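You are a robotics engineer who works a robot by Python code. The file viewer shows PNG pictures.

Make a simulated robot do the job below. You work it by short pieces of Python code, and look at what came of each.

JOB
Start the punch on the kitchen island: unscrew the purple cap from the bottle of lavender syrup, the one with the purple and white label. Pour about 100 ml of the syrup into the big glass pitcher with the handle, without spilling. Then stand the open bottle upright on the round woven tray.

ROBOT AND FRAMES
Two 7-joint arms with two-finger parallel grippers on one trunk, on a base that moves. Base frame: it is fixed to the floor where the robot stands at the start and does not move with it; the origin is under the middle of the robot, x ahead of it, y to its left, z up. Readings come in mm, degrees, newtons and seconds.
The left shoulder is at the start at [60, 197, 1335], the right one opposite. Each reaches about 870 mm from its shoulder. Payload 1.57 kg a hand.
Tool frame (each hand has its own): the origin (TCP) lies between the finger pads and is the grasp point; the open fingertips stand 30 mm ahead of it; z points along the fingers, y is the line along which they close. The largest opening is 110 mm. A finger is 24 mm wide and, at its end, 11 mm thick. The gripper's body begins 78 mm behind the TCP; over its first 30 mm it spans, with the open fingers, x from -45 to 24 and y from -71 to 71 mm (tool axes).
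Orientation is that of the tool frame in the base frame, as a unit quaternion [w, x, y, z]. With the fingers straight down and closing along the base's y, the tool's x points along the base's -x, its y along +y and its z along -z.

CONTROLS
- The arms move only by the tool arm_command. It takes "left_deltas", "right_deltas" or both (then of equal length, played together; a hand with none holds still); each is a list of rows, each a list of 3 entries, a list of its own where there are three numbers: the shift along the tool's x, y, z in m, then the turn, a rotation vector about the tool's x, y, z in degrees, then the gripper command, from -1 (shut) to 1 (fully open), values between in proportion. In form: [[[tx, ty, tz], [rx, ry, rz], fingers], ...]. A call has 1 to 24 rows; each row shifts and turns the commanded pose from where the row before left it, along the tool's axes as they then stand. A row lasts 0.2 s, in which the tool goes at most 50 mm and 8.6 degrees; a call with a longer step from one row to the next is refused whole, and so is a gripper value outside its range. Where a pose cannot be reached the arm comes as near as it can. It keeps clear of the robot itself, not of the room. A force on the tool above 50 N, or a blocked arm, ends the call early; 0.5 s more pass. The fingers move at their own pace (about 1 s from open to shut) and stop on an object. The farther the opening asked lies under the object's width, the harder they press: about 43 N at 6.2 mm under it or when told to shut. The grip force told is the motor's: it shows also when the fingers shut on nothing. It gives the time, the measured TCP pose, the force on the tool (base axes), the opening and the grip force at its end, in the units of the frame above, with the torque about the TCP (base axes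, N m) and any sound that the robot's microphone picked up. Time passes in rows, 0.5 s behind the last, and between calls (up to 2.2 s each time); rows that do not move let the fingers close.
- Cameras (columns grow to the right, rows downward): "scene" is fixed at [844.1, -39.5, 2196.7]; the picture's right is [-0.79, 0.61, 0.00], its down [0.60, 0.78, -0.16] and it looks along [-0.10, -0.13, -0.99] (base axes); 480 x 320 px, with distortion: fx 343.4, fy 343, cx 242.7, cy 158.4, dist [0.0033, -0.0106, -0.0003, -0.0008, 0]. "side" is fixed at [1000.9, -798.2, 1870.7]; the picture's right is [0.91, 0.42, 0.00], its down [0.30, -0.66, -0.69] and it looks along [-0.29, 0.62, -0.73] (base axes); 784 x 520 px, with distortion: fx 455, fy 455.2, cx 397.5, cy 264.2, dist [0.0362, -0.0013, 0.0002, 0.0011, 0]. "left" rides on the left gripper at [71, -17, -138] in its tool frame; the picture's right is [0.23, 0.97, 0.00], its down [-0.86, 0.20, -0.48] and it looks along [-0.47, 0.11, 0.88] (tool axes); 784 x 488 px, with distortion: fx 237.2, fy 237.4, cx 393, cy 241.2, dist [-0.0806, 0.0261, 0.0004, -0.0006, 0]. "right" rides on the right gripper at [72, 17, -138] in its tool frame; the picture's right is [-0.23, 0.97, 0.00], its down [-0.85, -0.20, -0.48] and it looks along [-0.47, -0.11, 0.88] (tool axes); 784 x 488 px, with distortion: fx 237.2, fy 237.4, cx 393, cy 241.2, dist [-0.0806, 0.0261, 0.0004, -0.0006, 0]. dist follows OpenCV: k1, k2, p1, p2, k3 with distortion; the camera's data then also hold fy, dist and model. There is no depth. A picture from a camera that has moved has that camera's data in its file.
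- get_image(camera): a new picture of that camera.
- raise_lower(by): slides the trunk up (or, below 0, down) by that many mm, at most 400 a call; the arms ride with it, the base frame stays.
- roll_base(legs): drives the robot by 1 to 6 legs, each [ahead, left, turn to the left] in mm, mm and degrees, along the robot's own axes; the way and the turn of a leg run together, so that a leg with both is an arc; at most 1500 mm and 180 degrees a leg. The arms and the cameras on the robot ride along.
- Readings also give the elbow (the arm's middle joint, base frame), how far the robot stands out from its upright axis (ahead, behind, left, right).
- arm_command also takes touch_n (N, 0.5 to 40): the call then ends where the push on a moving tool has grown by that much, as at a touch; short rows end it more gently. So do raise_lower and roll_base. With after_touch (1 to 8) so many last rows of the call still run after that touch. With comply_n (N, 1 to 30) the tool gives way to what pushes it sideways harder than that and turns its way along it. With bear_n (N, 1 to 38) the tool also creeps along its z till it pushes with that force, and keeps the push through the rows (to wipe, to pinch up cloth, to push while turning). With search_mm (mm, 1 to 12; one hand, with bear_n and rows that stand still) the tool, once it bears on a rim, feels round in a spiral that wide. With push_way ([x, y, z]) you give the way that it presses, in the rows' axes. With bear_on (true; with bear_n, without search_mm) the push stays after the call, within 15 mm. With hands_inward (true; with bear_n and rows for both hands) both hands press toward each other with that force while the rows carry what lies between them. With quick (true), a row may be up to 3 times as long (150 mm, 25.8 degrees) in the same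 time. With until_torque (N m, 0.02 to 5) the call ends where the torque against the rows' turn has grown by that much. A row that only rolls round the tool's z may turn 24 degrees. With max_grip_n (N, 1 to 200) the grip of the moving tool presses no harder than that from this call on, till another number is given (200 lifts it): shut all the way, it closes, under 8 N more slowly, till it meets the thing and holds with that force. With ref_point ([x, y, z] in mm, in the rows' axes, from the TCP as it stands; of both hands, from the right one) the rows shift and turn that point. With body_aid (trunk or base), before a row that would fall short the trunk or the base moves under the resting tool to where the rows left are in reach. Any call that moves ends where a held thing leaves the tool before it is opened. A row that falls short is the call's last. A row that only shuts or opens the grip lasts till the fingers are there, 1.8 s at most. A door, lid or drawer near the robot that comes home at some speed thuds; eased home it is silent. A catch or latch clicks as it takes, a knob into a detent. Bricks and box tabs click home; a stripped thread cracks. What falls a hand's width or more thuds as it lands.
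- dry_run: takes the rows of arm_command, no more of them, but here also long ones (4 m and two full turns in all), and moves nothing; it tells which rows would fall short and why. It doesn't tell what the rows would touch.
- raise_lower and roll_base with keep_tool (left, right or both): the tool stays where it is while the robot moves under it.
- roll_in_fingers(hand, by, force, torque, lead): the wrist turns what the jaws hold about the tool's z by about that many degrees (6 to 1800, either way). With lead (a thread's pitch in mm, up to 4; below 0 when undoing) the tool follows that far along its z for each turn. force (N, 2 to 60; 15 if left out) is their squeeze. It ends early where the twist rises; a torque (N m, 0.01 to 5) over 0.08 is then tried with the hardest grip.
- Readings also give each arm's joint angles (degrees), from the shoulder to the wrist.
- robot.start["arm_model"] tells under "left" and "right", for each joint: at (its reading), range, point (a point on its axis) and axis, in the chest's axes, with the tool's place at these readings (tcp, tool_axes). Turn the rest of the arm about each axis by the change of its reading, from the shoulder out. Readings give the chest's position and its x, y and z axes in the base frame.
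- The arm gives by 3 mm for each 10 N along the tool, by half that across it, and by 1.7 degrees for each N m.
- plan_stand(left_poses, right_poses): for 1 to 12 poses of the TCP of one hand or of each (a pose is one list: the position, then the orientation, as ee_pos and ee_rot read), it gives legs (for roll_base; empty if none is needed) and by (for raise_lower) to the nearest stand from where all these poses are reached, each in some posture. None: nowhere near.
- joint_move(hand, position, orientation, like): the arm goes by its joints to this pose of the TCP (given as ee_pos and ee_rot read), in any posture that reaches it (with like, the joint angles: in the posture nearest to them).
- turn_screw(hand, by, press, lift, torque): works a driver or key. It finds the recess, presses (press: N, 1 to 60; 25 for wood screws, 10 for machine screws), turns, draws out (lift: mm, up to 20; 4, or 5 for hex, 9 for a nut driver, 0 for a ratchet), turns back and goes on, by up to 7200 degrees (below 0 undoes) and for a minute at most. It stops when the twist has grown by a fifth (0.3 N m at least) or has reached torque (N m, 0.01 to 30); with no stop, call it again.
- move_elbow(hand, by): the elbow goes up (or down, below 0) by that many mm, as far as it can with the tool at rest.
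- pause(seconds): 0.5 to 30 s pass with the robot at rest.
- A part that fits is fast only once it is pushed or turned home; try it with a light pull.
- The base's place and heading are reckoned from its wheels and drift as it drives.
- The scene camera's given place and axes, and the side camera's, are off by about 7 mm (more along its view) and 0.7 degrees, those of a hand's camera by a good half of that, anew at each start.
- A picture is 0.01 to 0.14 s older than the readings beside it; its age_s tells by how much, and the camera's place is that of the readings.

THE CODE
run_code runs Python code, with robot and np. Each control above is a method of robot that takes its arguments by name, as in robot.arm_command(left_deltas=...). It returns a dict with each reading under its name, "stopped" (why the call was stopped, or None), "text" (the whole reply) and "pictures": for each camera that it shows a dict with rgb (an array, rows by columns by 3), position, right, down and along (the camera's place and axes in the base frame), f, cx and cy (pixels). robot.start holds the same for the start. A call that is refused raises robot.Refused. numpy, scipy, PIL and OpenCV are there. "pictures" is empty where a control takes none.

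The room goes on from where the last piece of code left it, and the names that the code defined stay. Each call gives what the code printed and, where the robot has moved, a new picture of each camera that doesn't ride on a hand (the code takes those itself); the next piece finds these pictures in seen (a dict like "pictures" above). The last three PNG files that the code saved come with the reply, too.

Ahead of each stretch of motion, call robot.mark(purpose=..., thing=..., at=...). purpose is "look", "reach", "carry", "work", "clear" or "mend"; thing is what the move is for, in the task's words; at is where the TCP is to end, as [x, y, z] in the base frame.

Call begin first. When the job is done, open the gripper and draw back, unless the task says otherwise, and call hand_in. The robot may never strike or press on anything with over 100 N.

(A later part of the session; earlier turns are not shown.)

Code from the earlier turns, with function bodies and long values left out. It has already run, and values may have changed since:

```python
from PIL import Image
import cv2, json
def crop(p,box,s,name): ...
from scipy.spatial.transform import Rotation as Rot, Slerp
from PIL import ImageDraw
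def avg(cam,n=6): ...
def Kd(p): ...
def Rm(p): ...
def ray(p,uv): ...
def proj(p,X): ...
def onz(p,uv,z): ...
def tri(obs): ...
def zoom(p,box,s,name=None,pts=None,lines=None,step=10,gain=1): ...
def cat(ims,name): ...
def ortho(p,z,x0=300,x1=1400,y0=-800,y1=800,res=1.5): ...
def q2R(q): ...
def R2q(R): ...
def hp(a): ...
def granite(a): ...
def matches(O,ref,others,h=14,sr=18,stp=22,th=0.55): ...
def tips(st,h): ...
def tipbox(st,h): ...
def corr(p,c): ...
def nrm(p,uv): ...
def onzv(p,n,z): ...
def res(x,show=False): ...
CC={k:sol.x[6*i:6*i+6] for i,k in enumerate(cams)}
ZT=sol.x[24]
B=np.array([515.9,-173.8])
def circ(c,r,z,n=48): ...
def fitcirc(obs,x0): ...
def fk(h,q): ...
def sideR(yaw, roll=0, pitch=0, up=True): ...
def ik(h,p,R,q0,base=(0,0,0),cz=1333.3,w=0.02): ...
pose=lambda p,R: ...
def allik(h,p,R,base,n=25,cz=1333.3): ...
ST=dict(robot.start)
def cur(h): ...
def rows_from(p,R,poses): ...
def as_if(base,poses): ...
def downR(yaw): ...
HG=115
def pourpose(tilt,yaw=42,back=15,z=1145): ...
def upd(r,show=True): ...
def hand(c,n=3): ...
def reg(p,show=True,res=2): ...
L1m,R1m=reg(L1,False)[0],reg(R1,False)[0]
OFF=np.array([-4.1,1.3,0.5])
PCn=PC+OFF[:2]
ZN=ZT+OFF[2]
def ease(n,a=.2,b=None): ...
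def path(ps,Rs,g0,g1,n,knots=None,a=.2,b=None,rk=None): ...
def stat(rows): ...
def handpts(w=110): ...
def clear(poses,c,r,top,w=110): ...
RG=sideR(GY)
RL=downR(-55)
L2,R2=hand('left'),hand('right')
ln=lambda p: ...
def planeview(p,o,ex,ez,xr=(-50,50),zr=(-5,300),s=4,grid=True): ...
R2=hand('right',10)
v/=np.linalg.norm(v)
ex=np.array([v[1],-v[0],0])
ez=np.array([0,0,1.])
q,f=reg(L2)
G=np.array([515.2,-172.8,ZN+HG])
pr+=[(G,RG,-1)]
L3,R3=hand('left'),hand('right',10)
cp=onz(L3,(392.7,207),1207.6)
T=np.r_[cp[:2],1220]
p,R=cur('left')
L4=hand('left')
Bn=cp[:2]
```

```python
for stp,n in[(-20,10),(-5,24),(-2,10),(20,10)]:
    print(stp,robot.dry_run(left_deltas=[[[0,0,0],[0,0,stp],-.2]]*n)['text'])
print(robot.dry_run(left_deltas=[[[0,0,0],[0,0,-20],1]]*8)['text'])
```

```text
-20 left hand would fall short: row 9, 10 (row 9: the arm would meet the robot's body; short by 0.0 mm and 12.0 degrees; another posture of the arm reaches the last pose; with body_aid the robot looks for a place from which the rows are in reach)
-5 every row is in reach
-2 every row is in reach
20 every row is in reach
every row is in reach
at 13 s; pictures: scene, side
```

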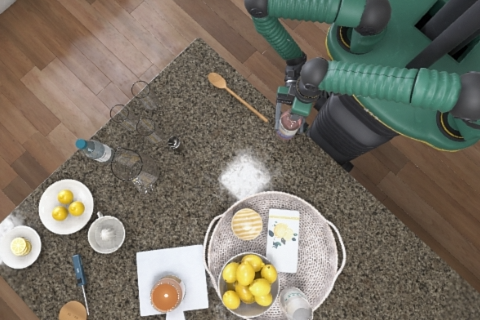

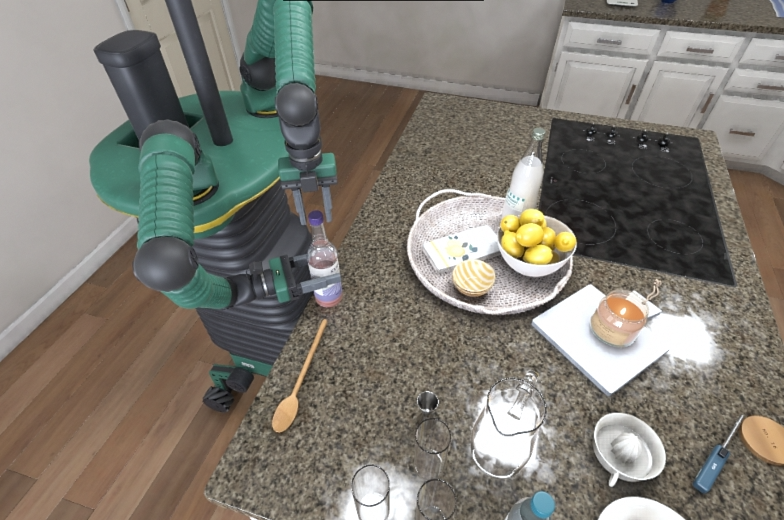

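```python
robot.mark(purpose='work',thing='purple cap',at=[517,-173,1225])
r=upd(robot.roll_in_fingers(hand='left',by=-900,force=40,torque=1.5,lead=-3))
L5=hand('left'); R5=hand('right')
cat([zoom(L5,(310,150,470,310),4,step=20),zoom(corr(avg('side'),CC['side']),(260,170,380,320),5,step=20)],'a.png'); zoom(R5,(250,0,550,320),3,'b.png',step=20)
```

```text
clock: 63.7
left_ee_pos: [514.4, -175.0, 1231.7]
left_ee_rot: [0.003, 0.604, 0.797, 0.002]
left_contact_force: [0.3, -0.3, -0.2]
left_wrist_torque: [-0.01, 0.0, 0.04]
left_width: 29.7
left_grip_force: 43.0
left_joint angles: [-16.1, 39.6, 53.2, 88.5, -33.6, 68.6, -7.1]
left_elbow: [374.8, 95.2, 1558.9]
right_ee_pos: [517.1, -173.2, 1030.7]
right_ee_rot: [-0.267, 0.655, 0.271, 0.653]
right_contact_force: [-0.7, -0.5, 2.5]
right_wrist_torque: [-0.18, -0.1, 0.01]
right_width: 73.0
right_grip_force: 42.5
right_joint angles: [58.8, 89.3, 4.5, 127.1, 88.5, 83.1, -36.4]
right_elbow: [423.0, -474.4, 1302.4]
trunk travel left (down, up): [-829.0, 161.0]
robot x, y, heading: [137.7, -51.9, 8.1]
stands out: [415.0, 315.0, 301.0, 544.0]
chest position: [138.9, -51.9, 1333.8]
chest axes: [[0.9898, 0.1421, -0.0016], [-0.1421, 0.9898, 0.0019], [0.0018, -0.0017, 1.0]]
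fingers rolled: -820.0
strokes: 9
stopped: it has come off its thread and is still held
at 64 s; pictures: scene, side, a.png, b.png
```

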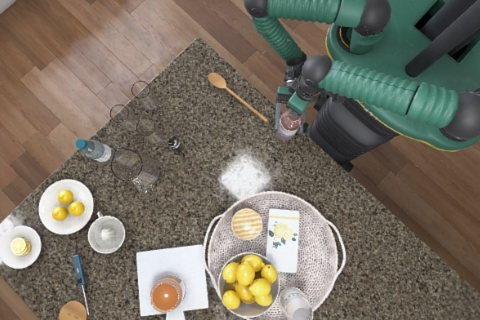

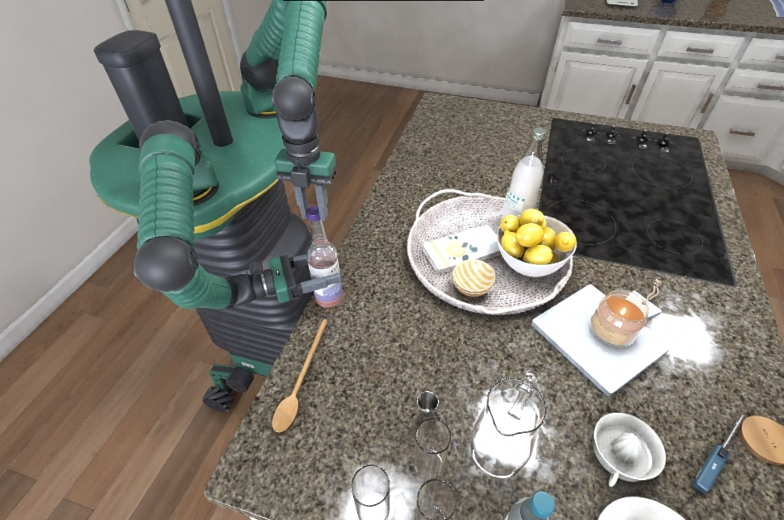

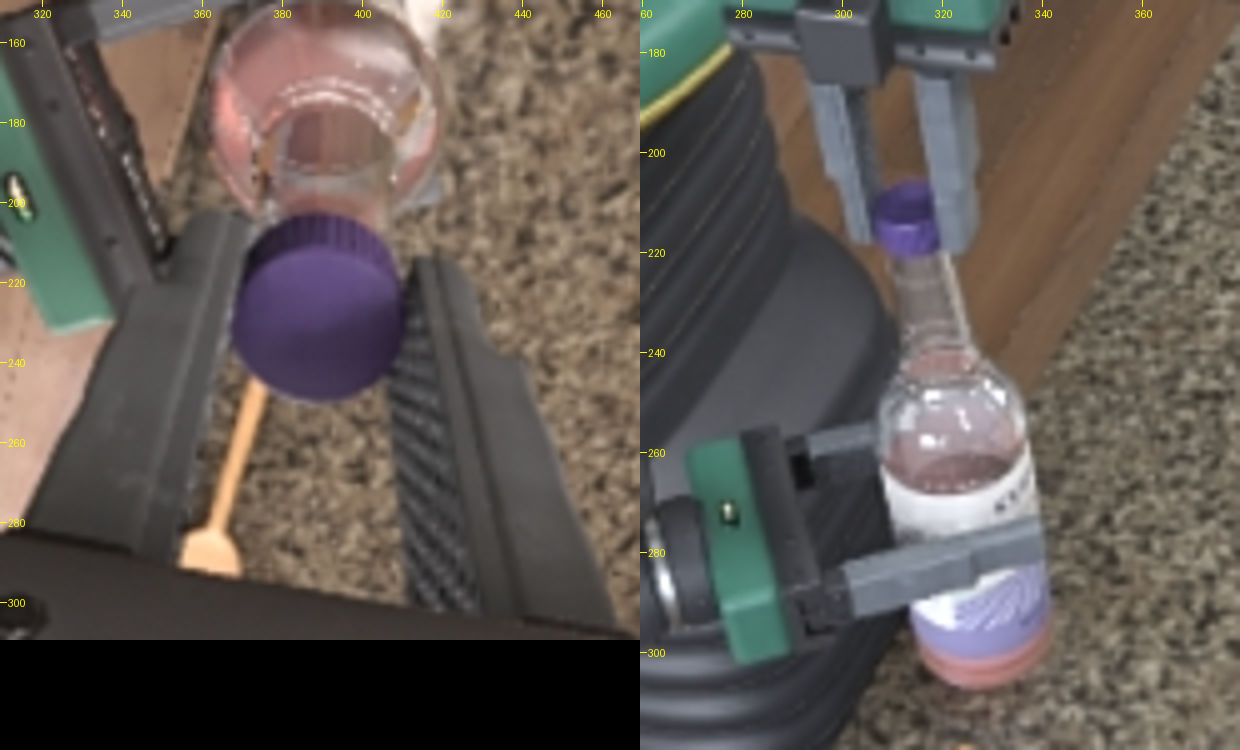

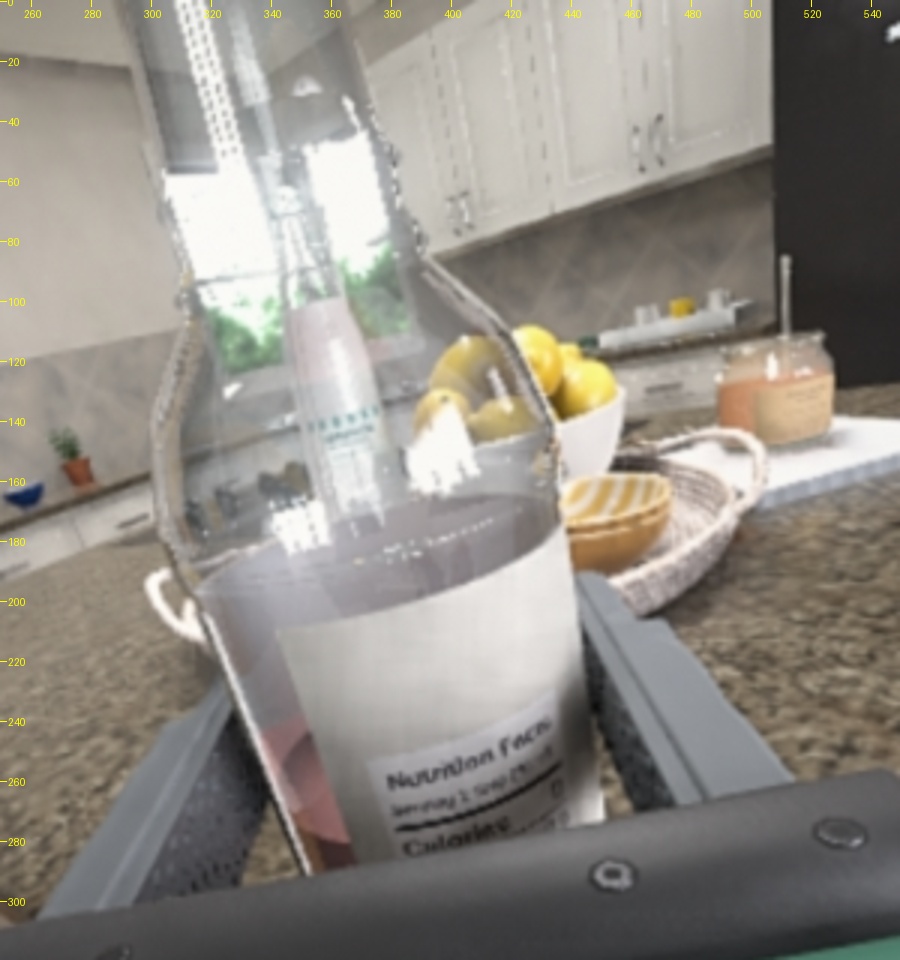

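```python
p,R=cur('left'); T=np.array([545,35,964.]); RL2=downR(-30)
robot.mark(purpose='carry',thing='purple cap',at=[545,35,951])
pl=[(p+[0,0,6],R,-1),(p+[0,0,18],R,-1)]+path([p+[0,0,18],p+[3,25,38],[532,-40,1235],[544,28,1110],[545,35,1020],T],[R,RL2],-1,-1,18,a=.12,b=.3)
rl=rows_from(p,R,pl); stat(rl); print(clear(pl,Bn,16,1205,30),clear(pl,Bn,37,1110,30))
d=robot.dry_run(left_deltas=rl+[[[0,0,.018],[0,0,0],-1]]); print(d['text'])
if d['text'].startswith('every'):
    r=upd(robot.arm_command(left_deltas=rl),False); print(r['stopped'],r['left_ee_pos'],r['left_width'],r['left_contact_force'])
    if not r['stopped']:
        r=upd(robot.arm_command(left_deltas=[[[0,0,.003],[0,0,0],-1]]*3+[[[0,0,.002],[0,0,0],-1]]*6,touch_n=3))
        L6=hand('left'); Image.fromarray(L6['rgb']).save('a.png')
```

```text
n 20 max step 34.1 max turn 3.1
[  3.  15.  21.  34.  36.  49.  72.  94. 107.  99.  96.  95.  96. 100.
 104. 106. 107. 108. 109. 109.] [ 97. 109. 116. 129. 127. 121. 118. 118. 118. 119. 124. 123. 106.  93.
  89.  85.  86.  87.  88.  88.]
every row is in reach
None [546.9, 34.9, 964.5] 29.7 [-0.4, -0.3, -0.4]
clock: 70.8
left_ee_pos: [544.8, 34.9, 947.4]
left_ee_rot: [0.001, 0.258, 0.966, 0.001]
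left_contact_force: [0.4, 0.0, 2.3]
left_wrist_torque: [0.02, 0.03, 0.0]
left_width: 29.7
left_grip_force: 42.7
left_joint angles: [-10.5, 57.7, 17.4, 109.0, -47.1, 20.4, 27.1]
left_elbow: [450.0, 129.1, 1472.1]
right_ee_pos: [517.0, -173.2, 1030.7]
right_ee_rot: [-0.269, 0.654, 0.271, 0.653]
right_contact_force: [-0.2, 1.4, 1.8]
right_wrist_torque: [-0.09, 0.02, -0.04]
right_width: 73.0
right_grip_force: 43.2
right_joint angles: [58.8, 89.3, 4.4, 126.9, 88.4, 83.2, -36.2]
right_elbow: [422.4, -474.8, 1302.8]
left joints allow a turn about the tool's z of: [220.0, -130.0]
trunk travel left (down, up): [-830.0, 160.0]
robot x, y, heading: [137.7, -51.9, 8.1]
stands out: [470.0, 315.0, 301.0, 543.0]
chest position: [139.5, -51.5, 1333.4]
chest axes: [[0.9898, 0.1421, -0.0016], [-0.1421, 0.9898, 0.0013], [0.0017, -0.0011, 1.0]]
stopped in row 9 (left hand): the force on the tool changed by as much as was asked; the commanded pose now lies on the row's line, as far along as the tool got
at 71 s; pictures: scene, side, a.png
```

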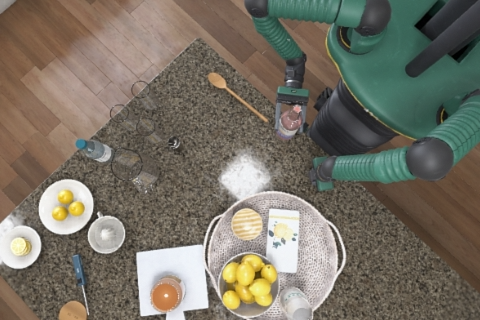

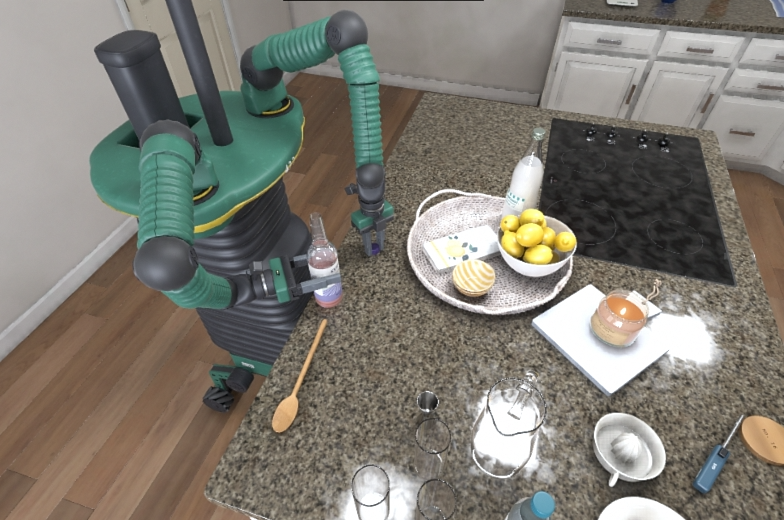

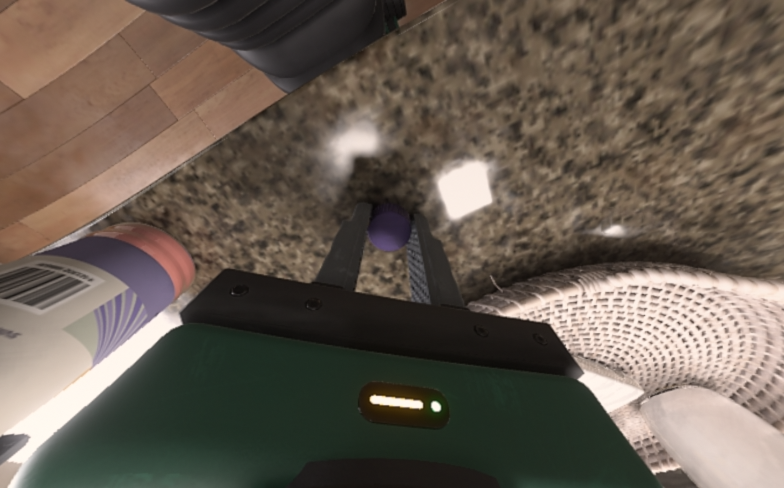

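```python
L6=hand('left',6); R6=hand('right',10); S6=corr(avg('side',10),CC['side']); C6=corr(avg('scene',10),CC['scene']); ST6=dict(ST)
Bm=B+[1,-1.3]
cat([zoom(S6,(300,200,340,245),16,step=5),zoom(S6,(300,200,340,245),16,step=5,lines=[proj(S6,circ(Bm,12.5,ZT+287))])],'a.png')
hs=np.array([5,7,10,160,170,180,190,195,200,210,230,250,262,287.]); ri=np.array([29,31.5,32.7,32.7,30.8,26.3,19,16.8,15.8,14.6,13,11.4,10.3,9.8])
hh=np.arange(5.25,287,.5); rr_=np.interp(hh,hs,ri)
def vol(tilt,c):
    # volume (ml) under plane: h*cos - y*sin <= c ; y is the downward side
    t=np.radians(tilt); y0=(hh*np.cos(t)-c)/np.sin(t); u=np.clip(y0/rr_,-1,1)
    return float((rr_**2*(np.arccos(u)-u*np.sqrt(1-u*u))).sum()*.5/1000)
def held(tilt,head=0): t=np.radians(tilt); return vol(tilt,287*np.cos(t)-9.8*np.sin(t)+head)
V0=vol(.01,103); print('V0',V0,'cap',vol(.01,300))
for t in np.arange(82,93.1,1): print(t,[round(held(t,hd)) for hd in(0,2,4,6,8)])
O3={k:ortho(p,924,x0=600,x1=900,y0=80,y1=400,res=.6) for k,p in [('a',reg(L6,res=2)[0]),('b',L1m),('c',C6)]}
cat([Image.fromarray(O3[k][0]) for k in O3],'b.png')
zoom(R6,(620,0,784,200),5,'c.png',step=20)
```

```text
V0 327.87750582851567 cap 643.1477356191853
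82.0 [502, 525, 547, 567, 585]
83.0 [468, 493, 517, 540, 561]
84.0 [430, 456, 482, 507, 531]
85.0 [391, 418, 444, 471, 497]
86.0 [350, 377, 405, 432, 459]
87.0 [309, 336, 364, 392, 420]
88.0 [267, 295, 323, 351, 379]
89.0 [227, 253, 281, 309, 338]
90.0 [187, 213, 240, 268, 296]
91.0 [149, 173, 200, 227, 255]
92.0 [113, 136, 161, 187, 214]
93.0 [80, 101, 124, 149, 175]
8 0.12 cam shift [ 4.5 -4.4 -0.2] rot [0.23 0.67 0.23]
at 71 s; pictures: a.png, b.png, c.png
```

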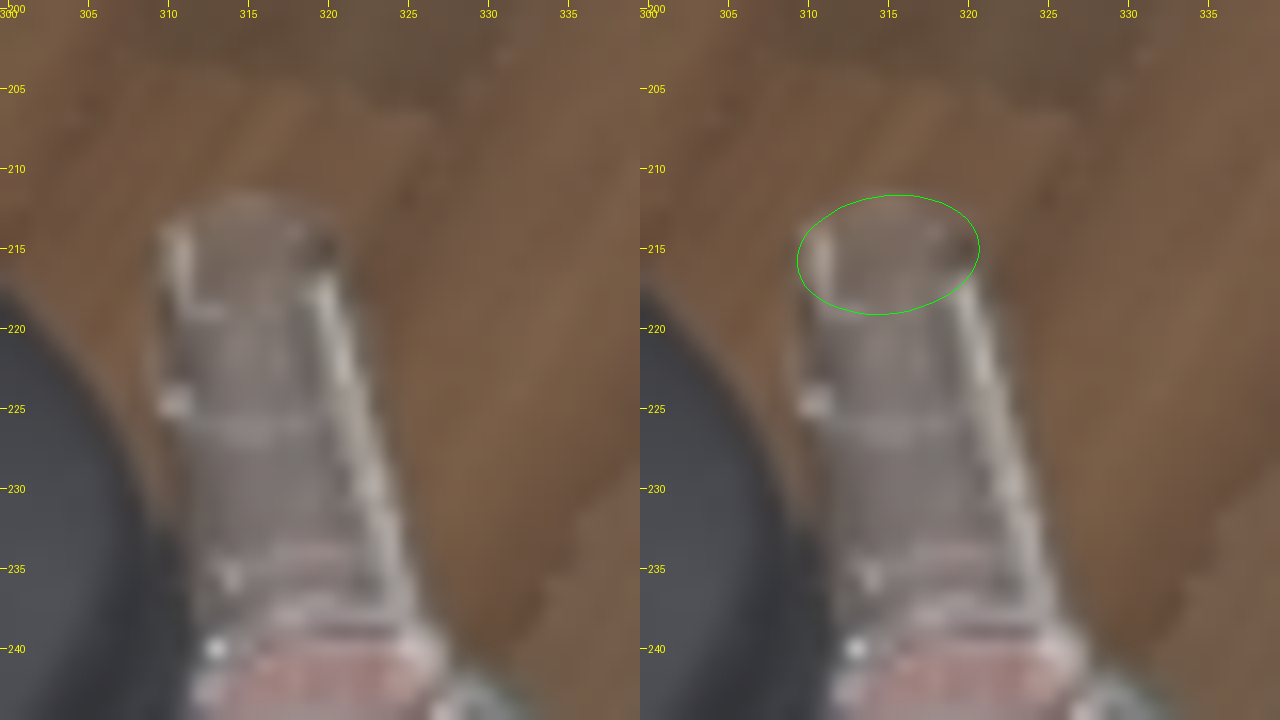

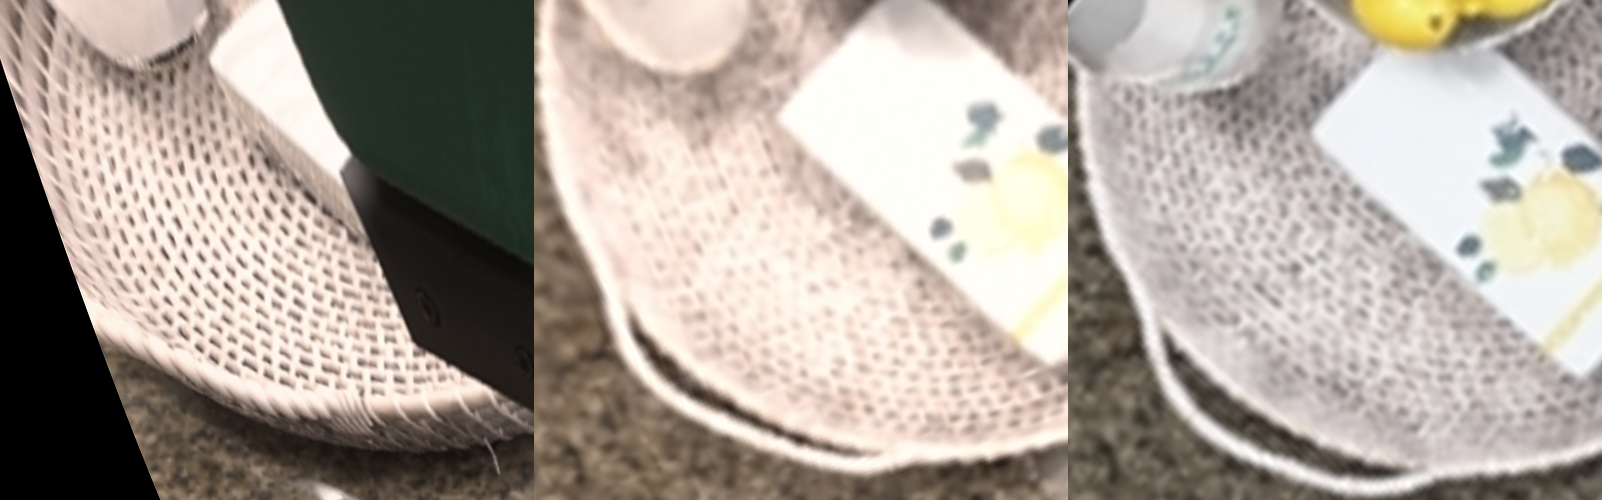

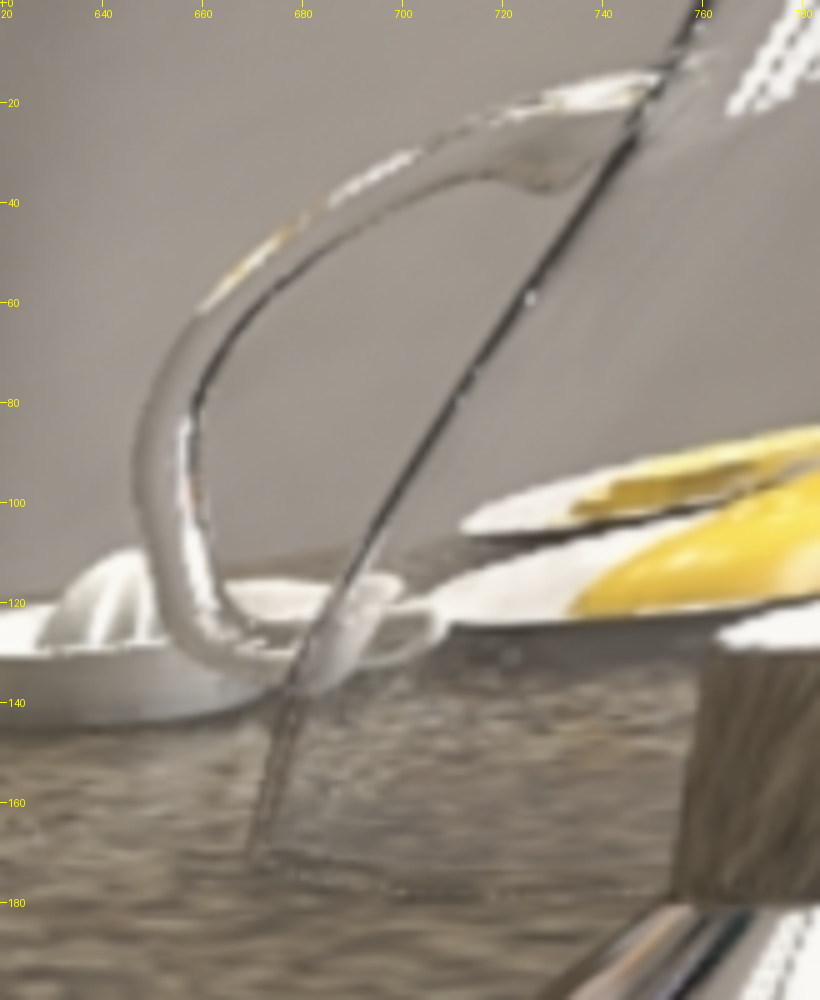

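```python
p,R=cur('left'); T=np.array([555,230,1390.])
pl=[(p,R,-.1)]+path([p,p+[0,0,50],[548,90,1160],T],[R,downR(-5)],-.1,1,15,a=.3,b=.3)
rl=rows_from(p,R,pl); stat(rl)
d=robot.dry_run(left_deltas=rl); print(d['text'])
robot.mark(purpose='clear',thing='purple cap',at=T.tolist())
r=upd(robot.arm_command(left_deltas=rl),False); print(r['stopped'],r['left_ee_pos'],r['left_width'])
L7=hand('left',6); Image.fromarray(L7['rgb']).resize((1568,976),Image.BICUBIC).save('a.png')
LIP=np.array([173.3,12.5,0])
def pourpose(tilt,yaw=42,back=10,z=1145):
    R=sideR(yaw,tilt); d=np.array([np.sin(np.radians(yaw)),-np.cos(np.radians(yaw))])
    return np.r_[PCn-back*d,z]-R.apply(LIP),R
p,R=cur('right'); T,RT=pourpose(80,z=1166); print(T)
pp=path([p,p+[8,0,35],[690,-190,1135],T],[R,RT],-1,-1,20,a=.25,b=.35); pp+=[pp[-1]]*4
sl=Slerp([0,1],Rot.concatenate([R,RT])); ss=np.r_[np.zeros(6),np.clip(ease(18,.25,.5),0,1)]
pr=[(pp[i][0],sl(ss[i]),-1) for i in range(24)]
rr=rows_from(p,R,pr); stat(rr)
for nm,c,rad,top in[('pitcher',PCn,70,1130),('jig',[875,-379],22,1003),('glass',[917,-466],35,1066),('tray',[846,154],235,985)]: print(nm,clear(pr,c,rad,top,73).min())
print([ (a+b.apply(LIP)).round().tolist() for a,b,_ in pr[14:]])
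print(robot.dry_run(right_deltas=rr)['text'])
```

```text
n 16 max step 48.1 max turn 2.4
every row is in reach
None [558.0, 231.9, 1385.8] 107.7
[ 911.55764151 -242.12504557 1148.21686772]
n 24 max step 36.8 max turn 7.1
pitcher 74.0
jig 82.0
glass 69.0
tray 176.0
[[948.0, -326.0, 1254.0], [976.0, -341.0, 1238.0], [997.0, -352.0, 1222.0], [1012.0, -360.0, 1208.0], [1022.0, -365.0, 1195.0], [1026.0, -368.0, 1185.0], [1026.0, -369.0, 1177.0], [1027.0, -370.0, 1171.0], [1027.0, -370.0, 1167.0], [1027.0, -371.0, 1166.0]]
every row is in reach
at 75 s; pictures: scene, side, a.png
```

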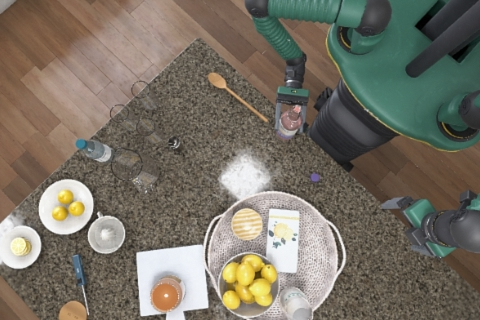

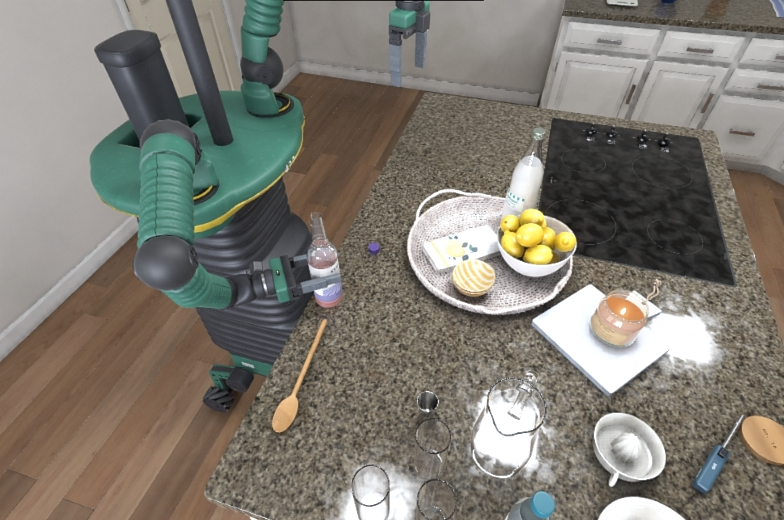

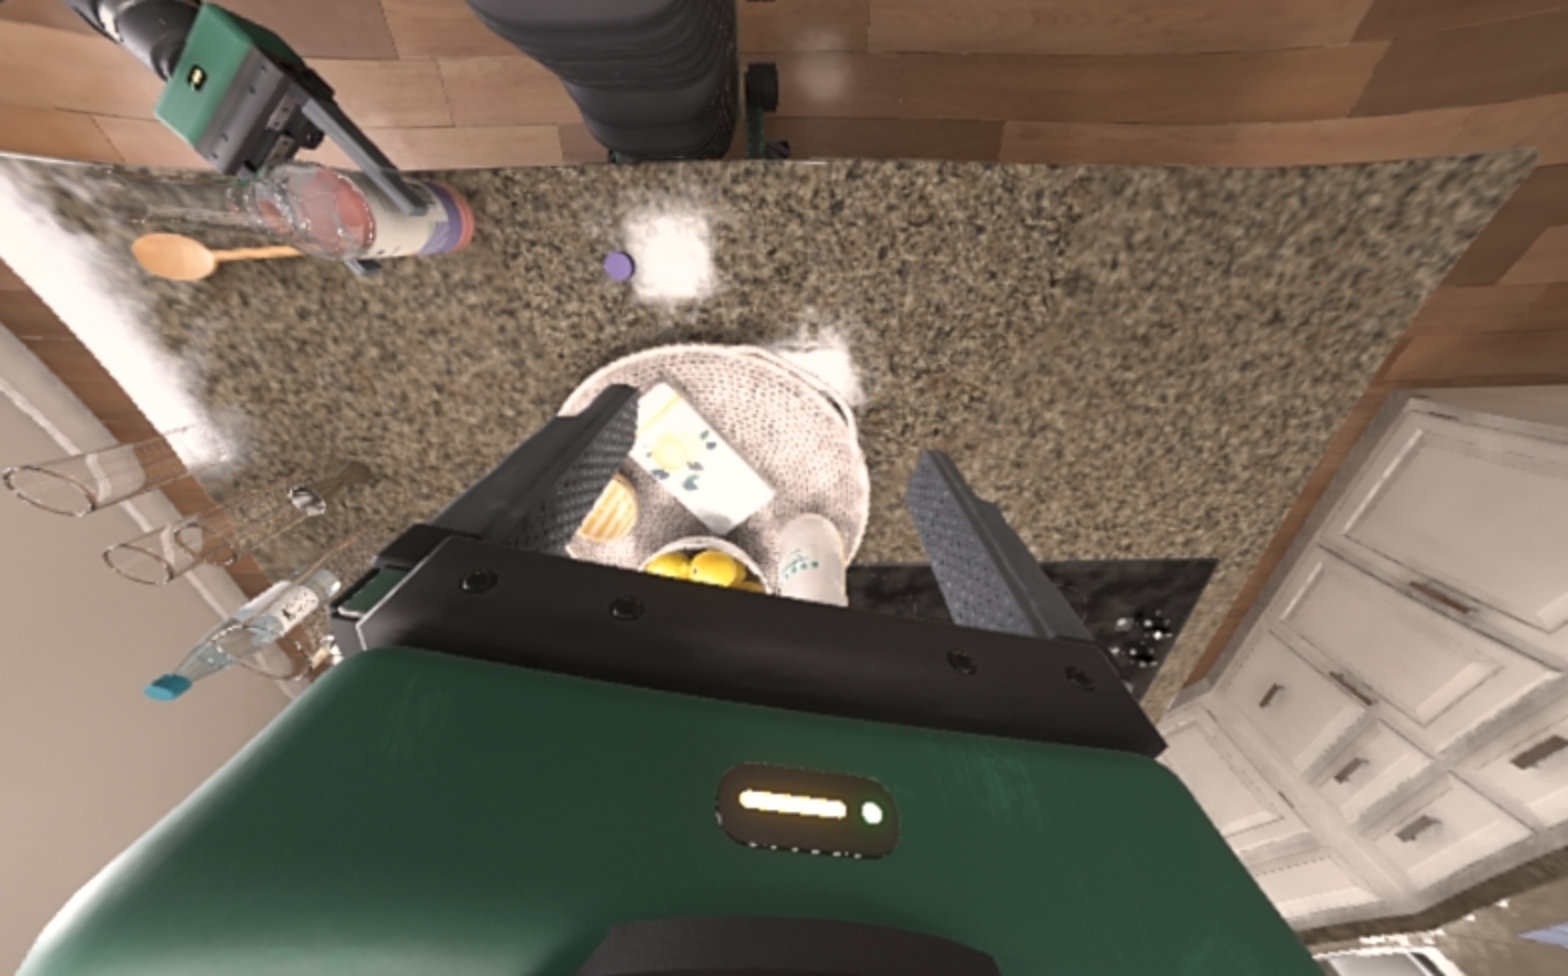

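```python
p,R=cur('right'); T,RT=pourpose(75,z=1180); print(T)
pp=path([p,p+[8,0,35],[690,-190,1135],T],[R,RT],-1,-1,20,a=.25,b=.35); pp+=[pp[-1]]*4
sl=Slerp([0,1],Rot.concatenate([R,RT])); ss=np.r_[np.zeros(6),np.clip(ease(18,.25,.5),0,1)]
rr=rows_from(p,R,[(pp[i][0],sl(ss[i]),-1) for i in range(24)])
robot.mark(purpose='carry',thing='bottle of lavender syrup',at=T.round().tolist())
r=upd(robot.arm_command(right_deltas=rr))
W=[]
for i in range(3):
    r=upd(robot.pause(seconds=1.5),False); W.append(r['right_contact_force']); print(r['clock'],r['right_contact_force'],r['right_wrist_torque'],r['left_contact_force'])
print(r['text'])
R8=hand('right',6); S8=corr(avg('side'),CC['side']); C8=corr(avg('scene'),CC['scene']); ST8=dict(ST)
Image.fromarray(R8['rgb']).resize((1568,976),Image.BICUBIC).save('a.png')
p,R=cur('right'); mouth=lambda p,R:p-OFF+R.apply(np.c_[np.full(30,173.3),12.5*np.cos(np.linspace(0,6.29,30)),12.5*np.sin(np.linspace(0,6.29,30))])
cat([zoom(S8,(400,290,570,490),5,lines=[proj(S8,mouth(p,R))]),zoom(C8,(95,110,215,230),7,lines=[proj(C8,mouth(p,R))])],'b.png')
```

```text
[ 913.03481561 -243.76561361 1147.22073231]
clock: 81.0
left_ee_pos: [558.3, 230.9, 1386.1]
left_ee_rot: [-0.002, 0.044, 0.999, 0.002]
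left_contact_force: [0.3, -0.1, -0.5]
left_wrist_torque: [0.01, -0.03, -0.01]
left_width: 107.7
left_grip_force: 0.1
left_joint angles: [35.2, 10.5, 37.2, 88.6, -6.4, 83.0, -10.9]
left_elbow: [242.0, 198.2, 1634.8]
right_ee_pos: [912.9, -243.9, 1149.1]
right_ee_rot: [-0.603, 0.679, -0.2, 0.368]
right_contact_force: [0.7, -0.3, -3.6]
right_wrist_torque: [-0.1, -0.12, 0.0]
right_width: 73.0
right_grip_force: 42.5
right_joint angles: [40.5, 79.7, 24.9, 64.6, 93.1, 58.8, 106.4]
right_elbow: [494.1, -390.2, 1360.5]
right joints allow a turn about the tool's z of: [60.0, -280.0]
trunk travel left (down, up): [-830.0, 160.0]
robot x, y, heading: [137.7, -51.9, 8.1]
stands out: [778.0, 315.0, 301.0, 500.0]
chest position: [142.3, -50.5, 1333.9]
chest axes: [[0.9898, 0.1421, -0.0032], [-0.1421, 0.9898, 0.0012], [0.0033, -0.0008, 1.0]]
82.5 [0.2, 0.5, -4.6] [-0.12, -0.12, -0.01] [-0.3, 1.0, 0.0]
84.0 [-0.1, -0.3, -4.1] [-0.11, -0.12, 0.02] [-0.5, -0.3, 0.3]
85.5 [-0.1, -0.4, -5.7] [-0.1, -0.13, -0.01] [0.3, 0.7, 1.1]
clock: 85.5
left_ee_pos: [558.5, 230.8, 1386.1]
left_ee_rot: [-0.002, 0.044, 0.999, 0.002]
left_contact_force: [0.3, 0.7, 1.1]
left_mean force: [0.31, -0.18, 0.12]
left_wrist_torque: [-0.02, 0.03, -0.01]
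left_width: 107.7
left_grip_force: 0.0
left_joint angles: [35.2, 10.6, 37.2, 88.6, -6.4, 82.9, -10.9]
left_elbow: [242.0, 198.2, 1634.8]
right_ee_pos: [913.1, -243.6, 1148.9]
right_ee_rot: [-0.603, 0.679, -0.2, 0.368]
right_contact_force: [-0.1, -0.4, -5.7]
right_mean force: [-0.03, -0.04, -4.57]
right_wrist_torque: [-0.1, -0.13, -0.01]
right_width: 73.0
right_grip_force: 42.9
right_joint angles: [40.4, 79.7, 24.9, 64.6, 93.1, 58.8, 106.4]
right_elbow: [494.4, -389.5, 1358.2]
trunk travel left (down, up): [-830.0, 160.0]
robot x, y, heading: [137.7, -51.9, 8.1]
stands out: [778.0, 315.0, 301.0, 499.0]
chest position: [142.4, -50.5, 1333.9]
chest axes: [[0.9898, 0.1421, -0.0033], [-0.1421, 0.9898, 0.0013], [0.0035, -0.0008, 1.0]]
at 86 s; pictures: scene, side, a.png, b.png
```

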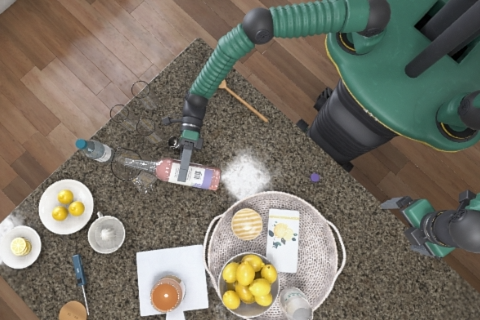

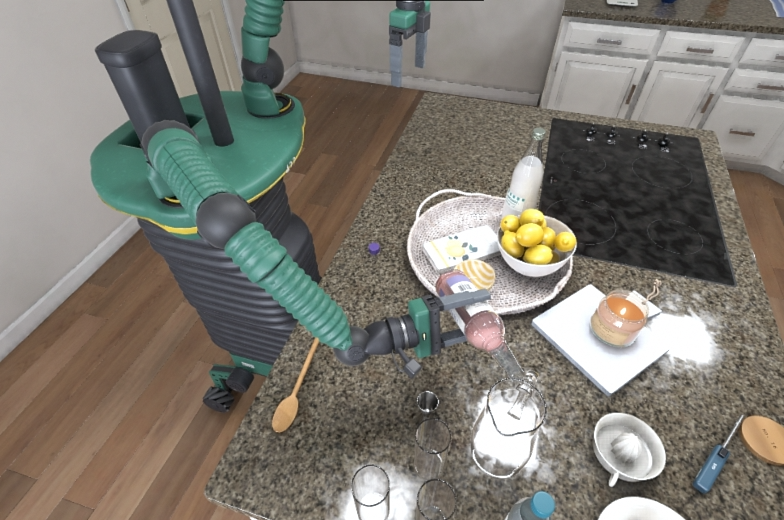

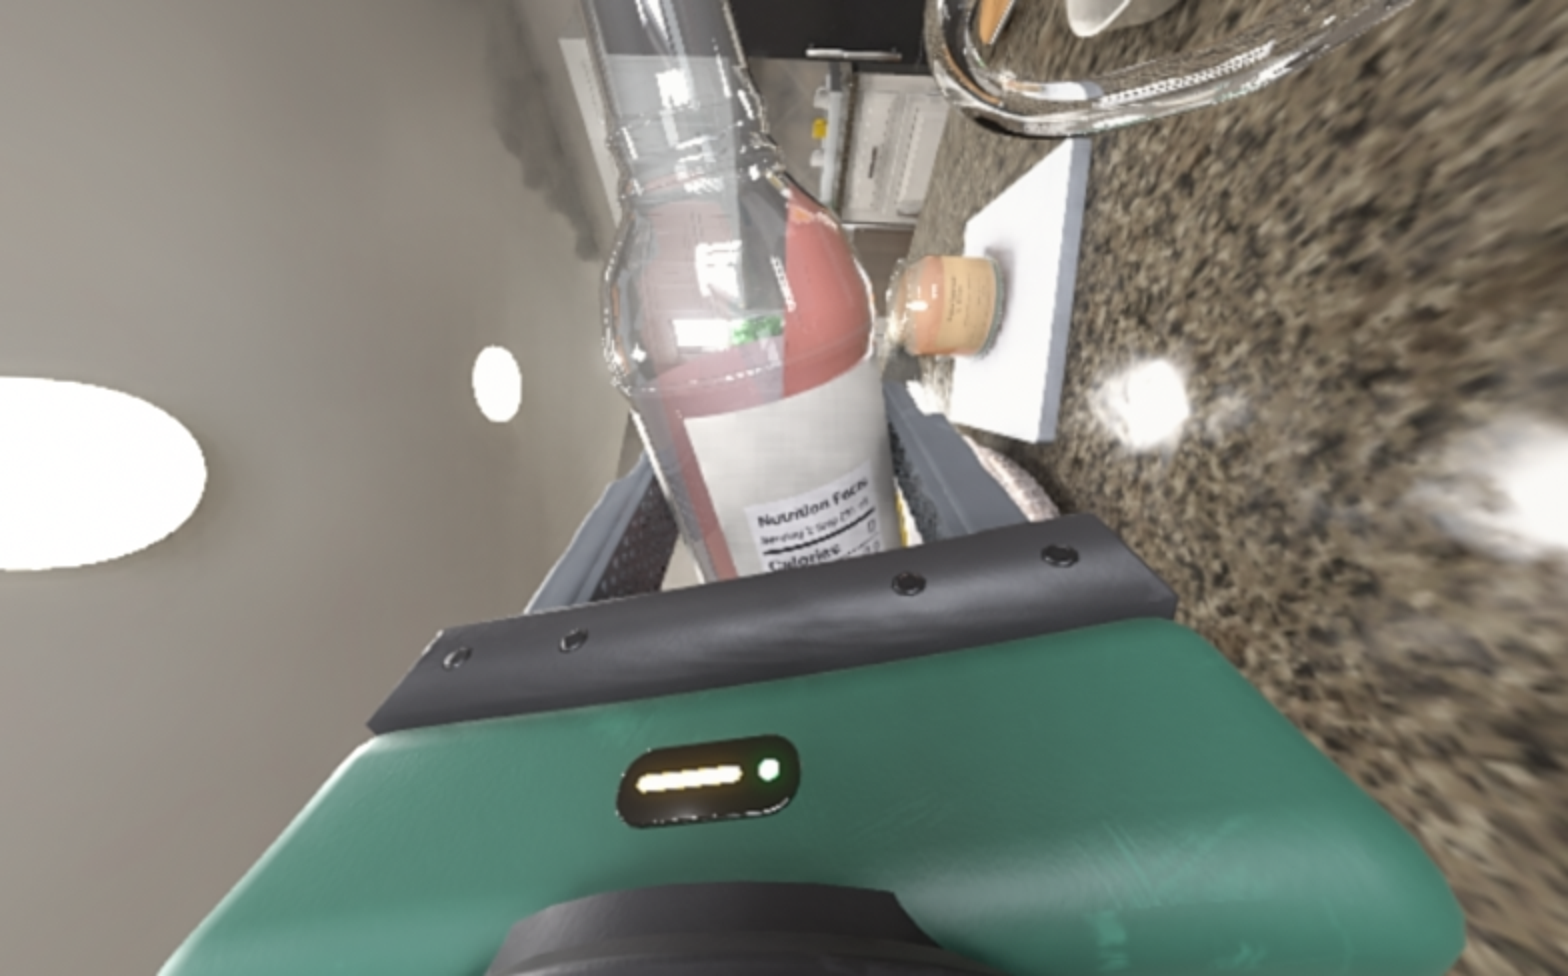

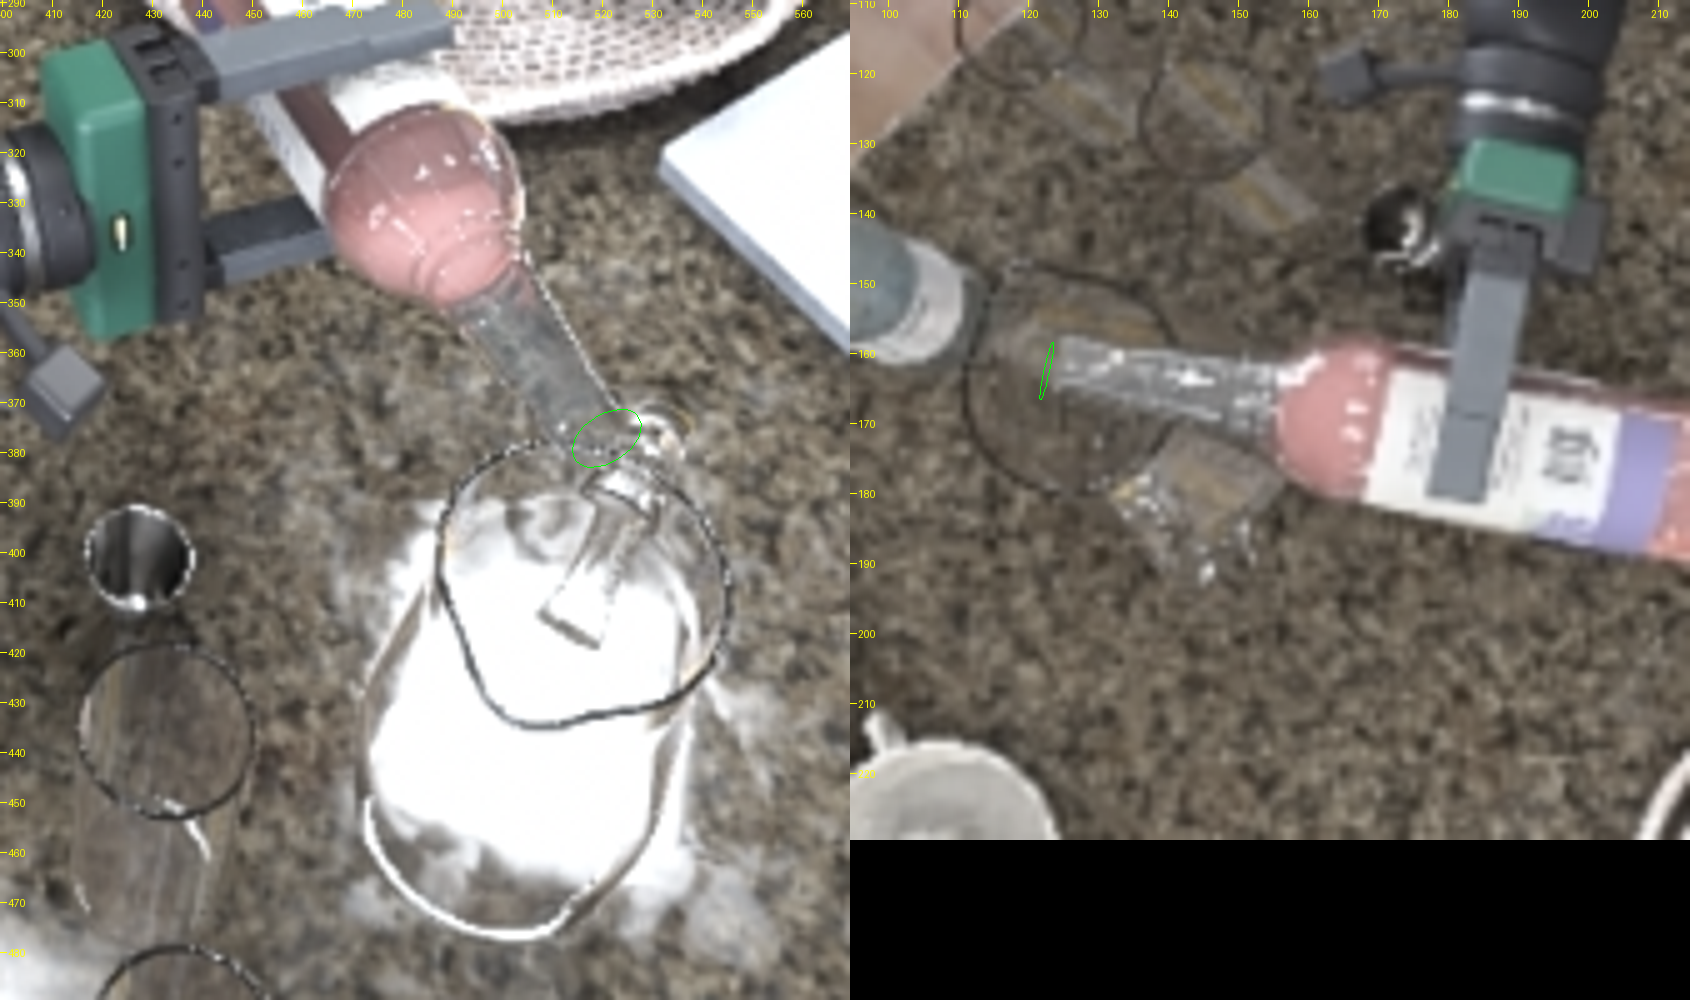

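```python
from scipy.optimize import brentq
def toolcam(pic,st):
    p=np.array(st['right_ee_pos']);R=q2R(st['right_ee_rot']); q=dict(pic); q['position']=R.inv().apply(pic['position']-p)
    for k in('right','down','along'): q[k]=R.inv().apply(pic[k])
    return q
TC=toolcam(R8,ST8); print(TC['position'])
def tc(pic): q=dict(TC); q['rgb']=pic['rgb']; return q
def upvec(pic): return Rm(TC).T@Rm(pic)[:,2]   # world up in tool axes
def tilt_of(pic): return np.degrees(np.arccos(upvec(pic)[0]))
H0=113.7; AX=np.array([0,0.,0.])
def surf(V,up):
    t=np.arccos(up[0]); c=brentq(lambda c:vol(np.degrees(t),c)-V,-60,300); dn=-np.array([0,up[1],up[2]]);dn/=np.linalg.norm(dn); sd=np.cross([1,0,0],dn)
    y0=(hh*np.cos(t)-c)/np.sin(t); m=abs(y0)<rr_; w=np.sqrt(rr_[m]**2-y0[m]**2)
    base=AX+np.outer(hh[m]-H0,[1,0,0])+np.outer(y0[m],dn)
    return base-np.outer(w,sd),base+np.outer(w,sd)
def edge(pic,rows=range(122,160,2)):
    a=pic['rgb'].astype(float); red=(a[...,0]-a[...,1])/(a[...,0]+20); out=[]
    for v in rows:
        s=red[v,335:425]; hi=np.percentile(s,90)
        if hi<.2: continue
        i=int(np.argmax(s>0.8*hi)); lo=np.median(s[max(0,i-9):max(1,i-3)]); th=(hi+lo)/2
        while i>0 and s[i-1]>th: i-=1
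        if i>0: out.append((335+i-(s[i]-th)/(s[i]-s[i-1]),v))
    return np.array(out)
def gauge(pic):
    E=edge(pic); up=upvec(pic)
    def f(V):
        us=[]
        for c in surf(V,up):
            uv=proj(TC,c); o=np.argsort(uv[:,1]); us.append(np.interp(E[:,1],uv[o,1],uv[o,0]))
        return np.median(np.minimum(*us)-E[:,0])
    return brentq(f,100,480)
print(tilt_of(R8),gauge(R8))
o=np.array([-H0,0,0]);
cat([zoom(R8,(290,0,460,300),3.5,step=20,pts=edge(R8),lines=[proj(TC,c) for c in surf(V0,upvec(R8))]),planeview(tc(R8),o,np.array([0,1.,0]),np.array([1.,0,0]),zr=(90,240),s=7)],'a.png')
```

```text
[  66.8340165    18.54542471 -140.45115815]
75.01744890973049 347.0419895492667
at 86 s; pictures: a.png
```

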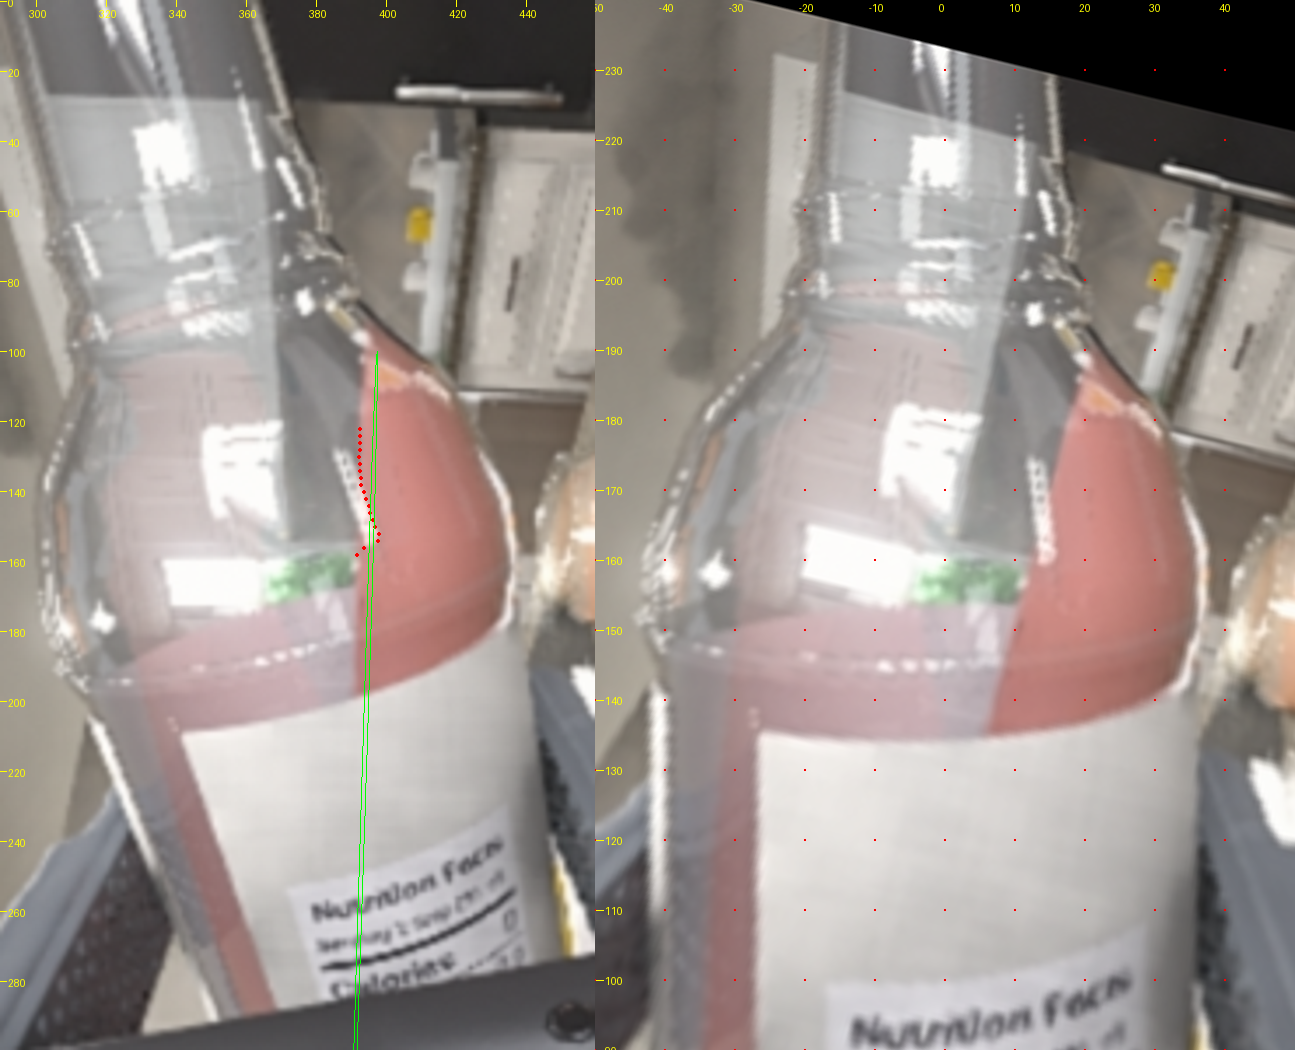

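```python
import time
AX=np.array([0,-1.7,0.]); t0=time.time(); print(gauge(R8),time.time()-t0)
robot.mark(purpose='work',thing='syrup into the big glass pitcher',at=pourpose(89,z=1146)[0].round().tolist())
p,R=cur('right'); s=ease(8,.25,.6)
r=upd(robot.arm_command(right_deltas=rows_from(p,R,[(*pourpose(75+9.5*u,z=1181-33*u),-1) for u in s])),False)
r=upd(robot.pause(seconds=3),False); W0=r['right_mean force']; print(W0,r['right_ee_pos'],r['stopped'])
R9=hand('right',4); print(tilt_of(R9),gauge(R9)); S9=corr(avg('side'),CC['side']); C9=corr(avg('scene'),CC['scene'])
def showg(pic,name): cat([zoom(pic,(290,0,460,300),3.5,step=20,pts=edge(pic),lines=[proj(TC,c) for c in surf(gauge(pic),upvec(pic))]),zoom(pic,(290,0,560,300),3.5,step=20)],name)
showg(R9,'a.png'); p,R=cur('right'); print(p+R.apply(LIP))
cat([zoom(S9,(400,290,570,490),5,lines=[proj(S9,mouth(p,R))]),zoom(C9,(95,110,215,230),7,lines=[proj(C9,mouth(p,R))])],'b.png')
```

```text
329.668587216169 0.018978595733642578
[0.02, 0.11, -4.77] [910.6, -241.9, 1143.2] None
Traceback (most recent call last):
  File "code26", line 8, in <module>
    R9=hand('right',4); print(tilt_of(R9),gauge(R9)); S9=corr(avg('side'),CC['side']); C9=corr(avg('scene'),CC['scene'])
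                                          ~~~~~^^^^
  File "code25", line 33, in gauge
    return brentq(f,100,480)
  File "code25", line 31, in f
    uv=proj(TC,c); o=np.argsort(uv[:,1]); us.append(np.interp(E[:,1],uv[o,1],uv[o,0]))
                                                              ~^^^^^
IndexError: too many indices for array: array is 1-dimensional, but 2 were indexed
at 91 s; pictures: scene, side
```

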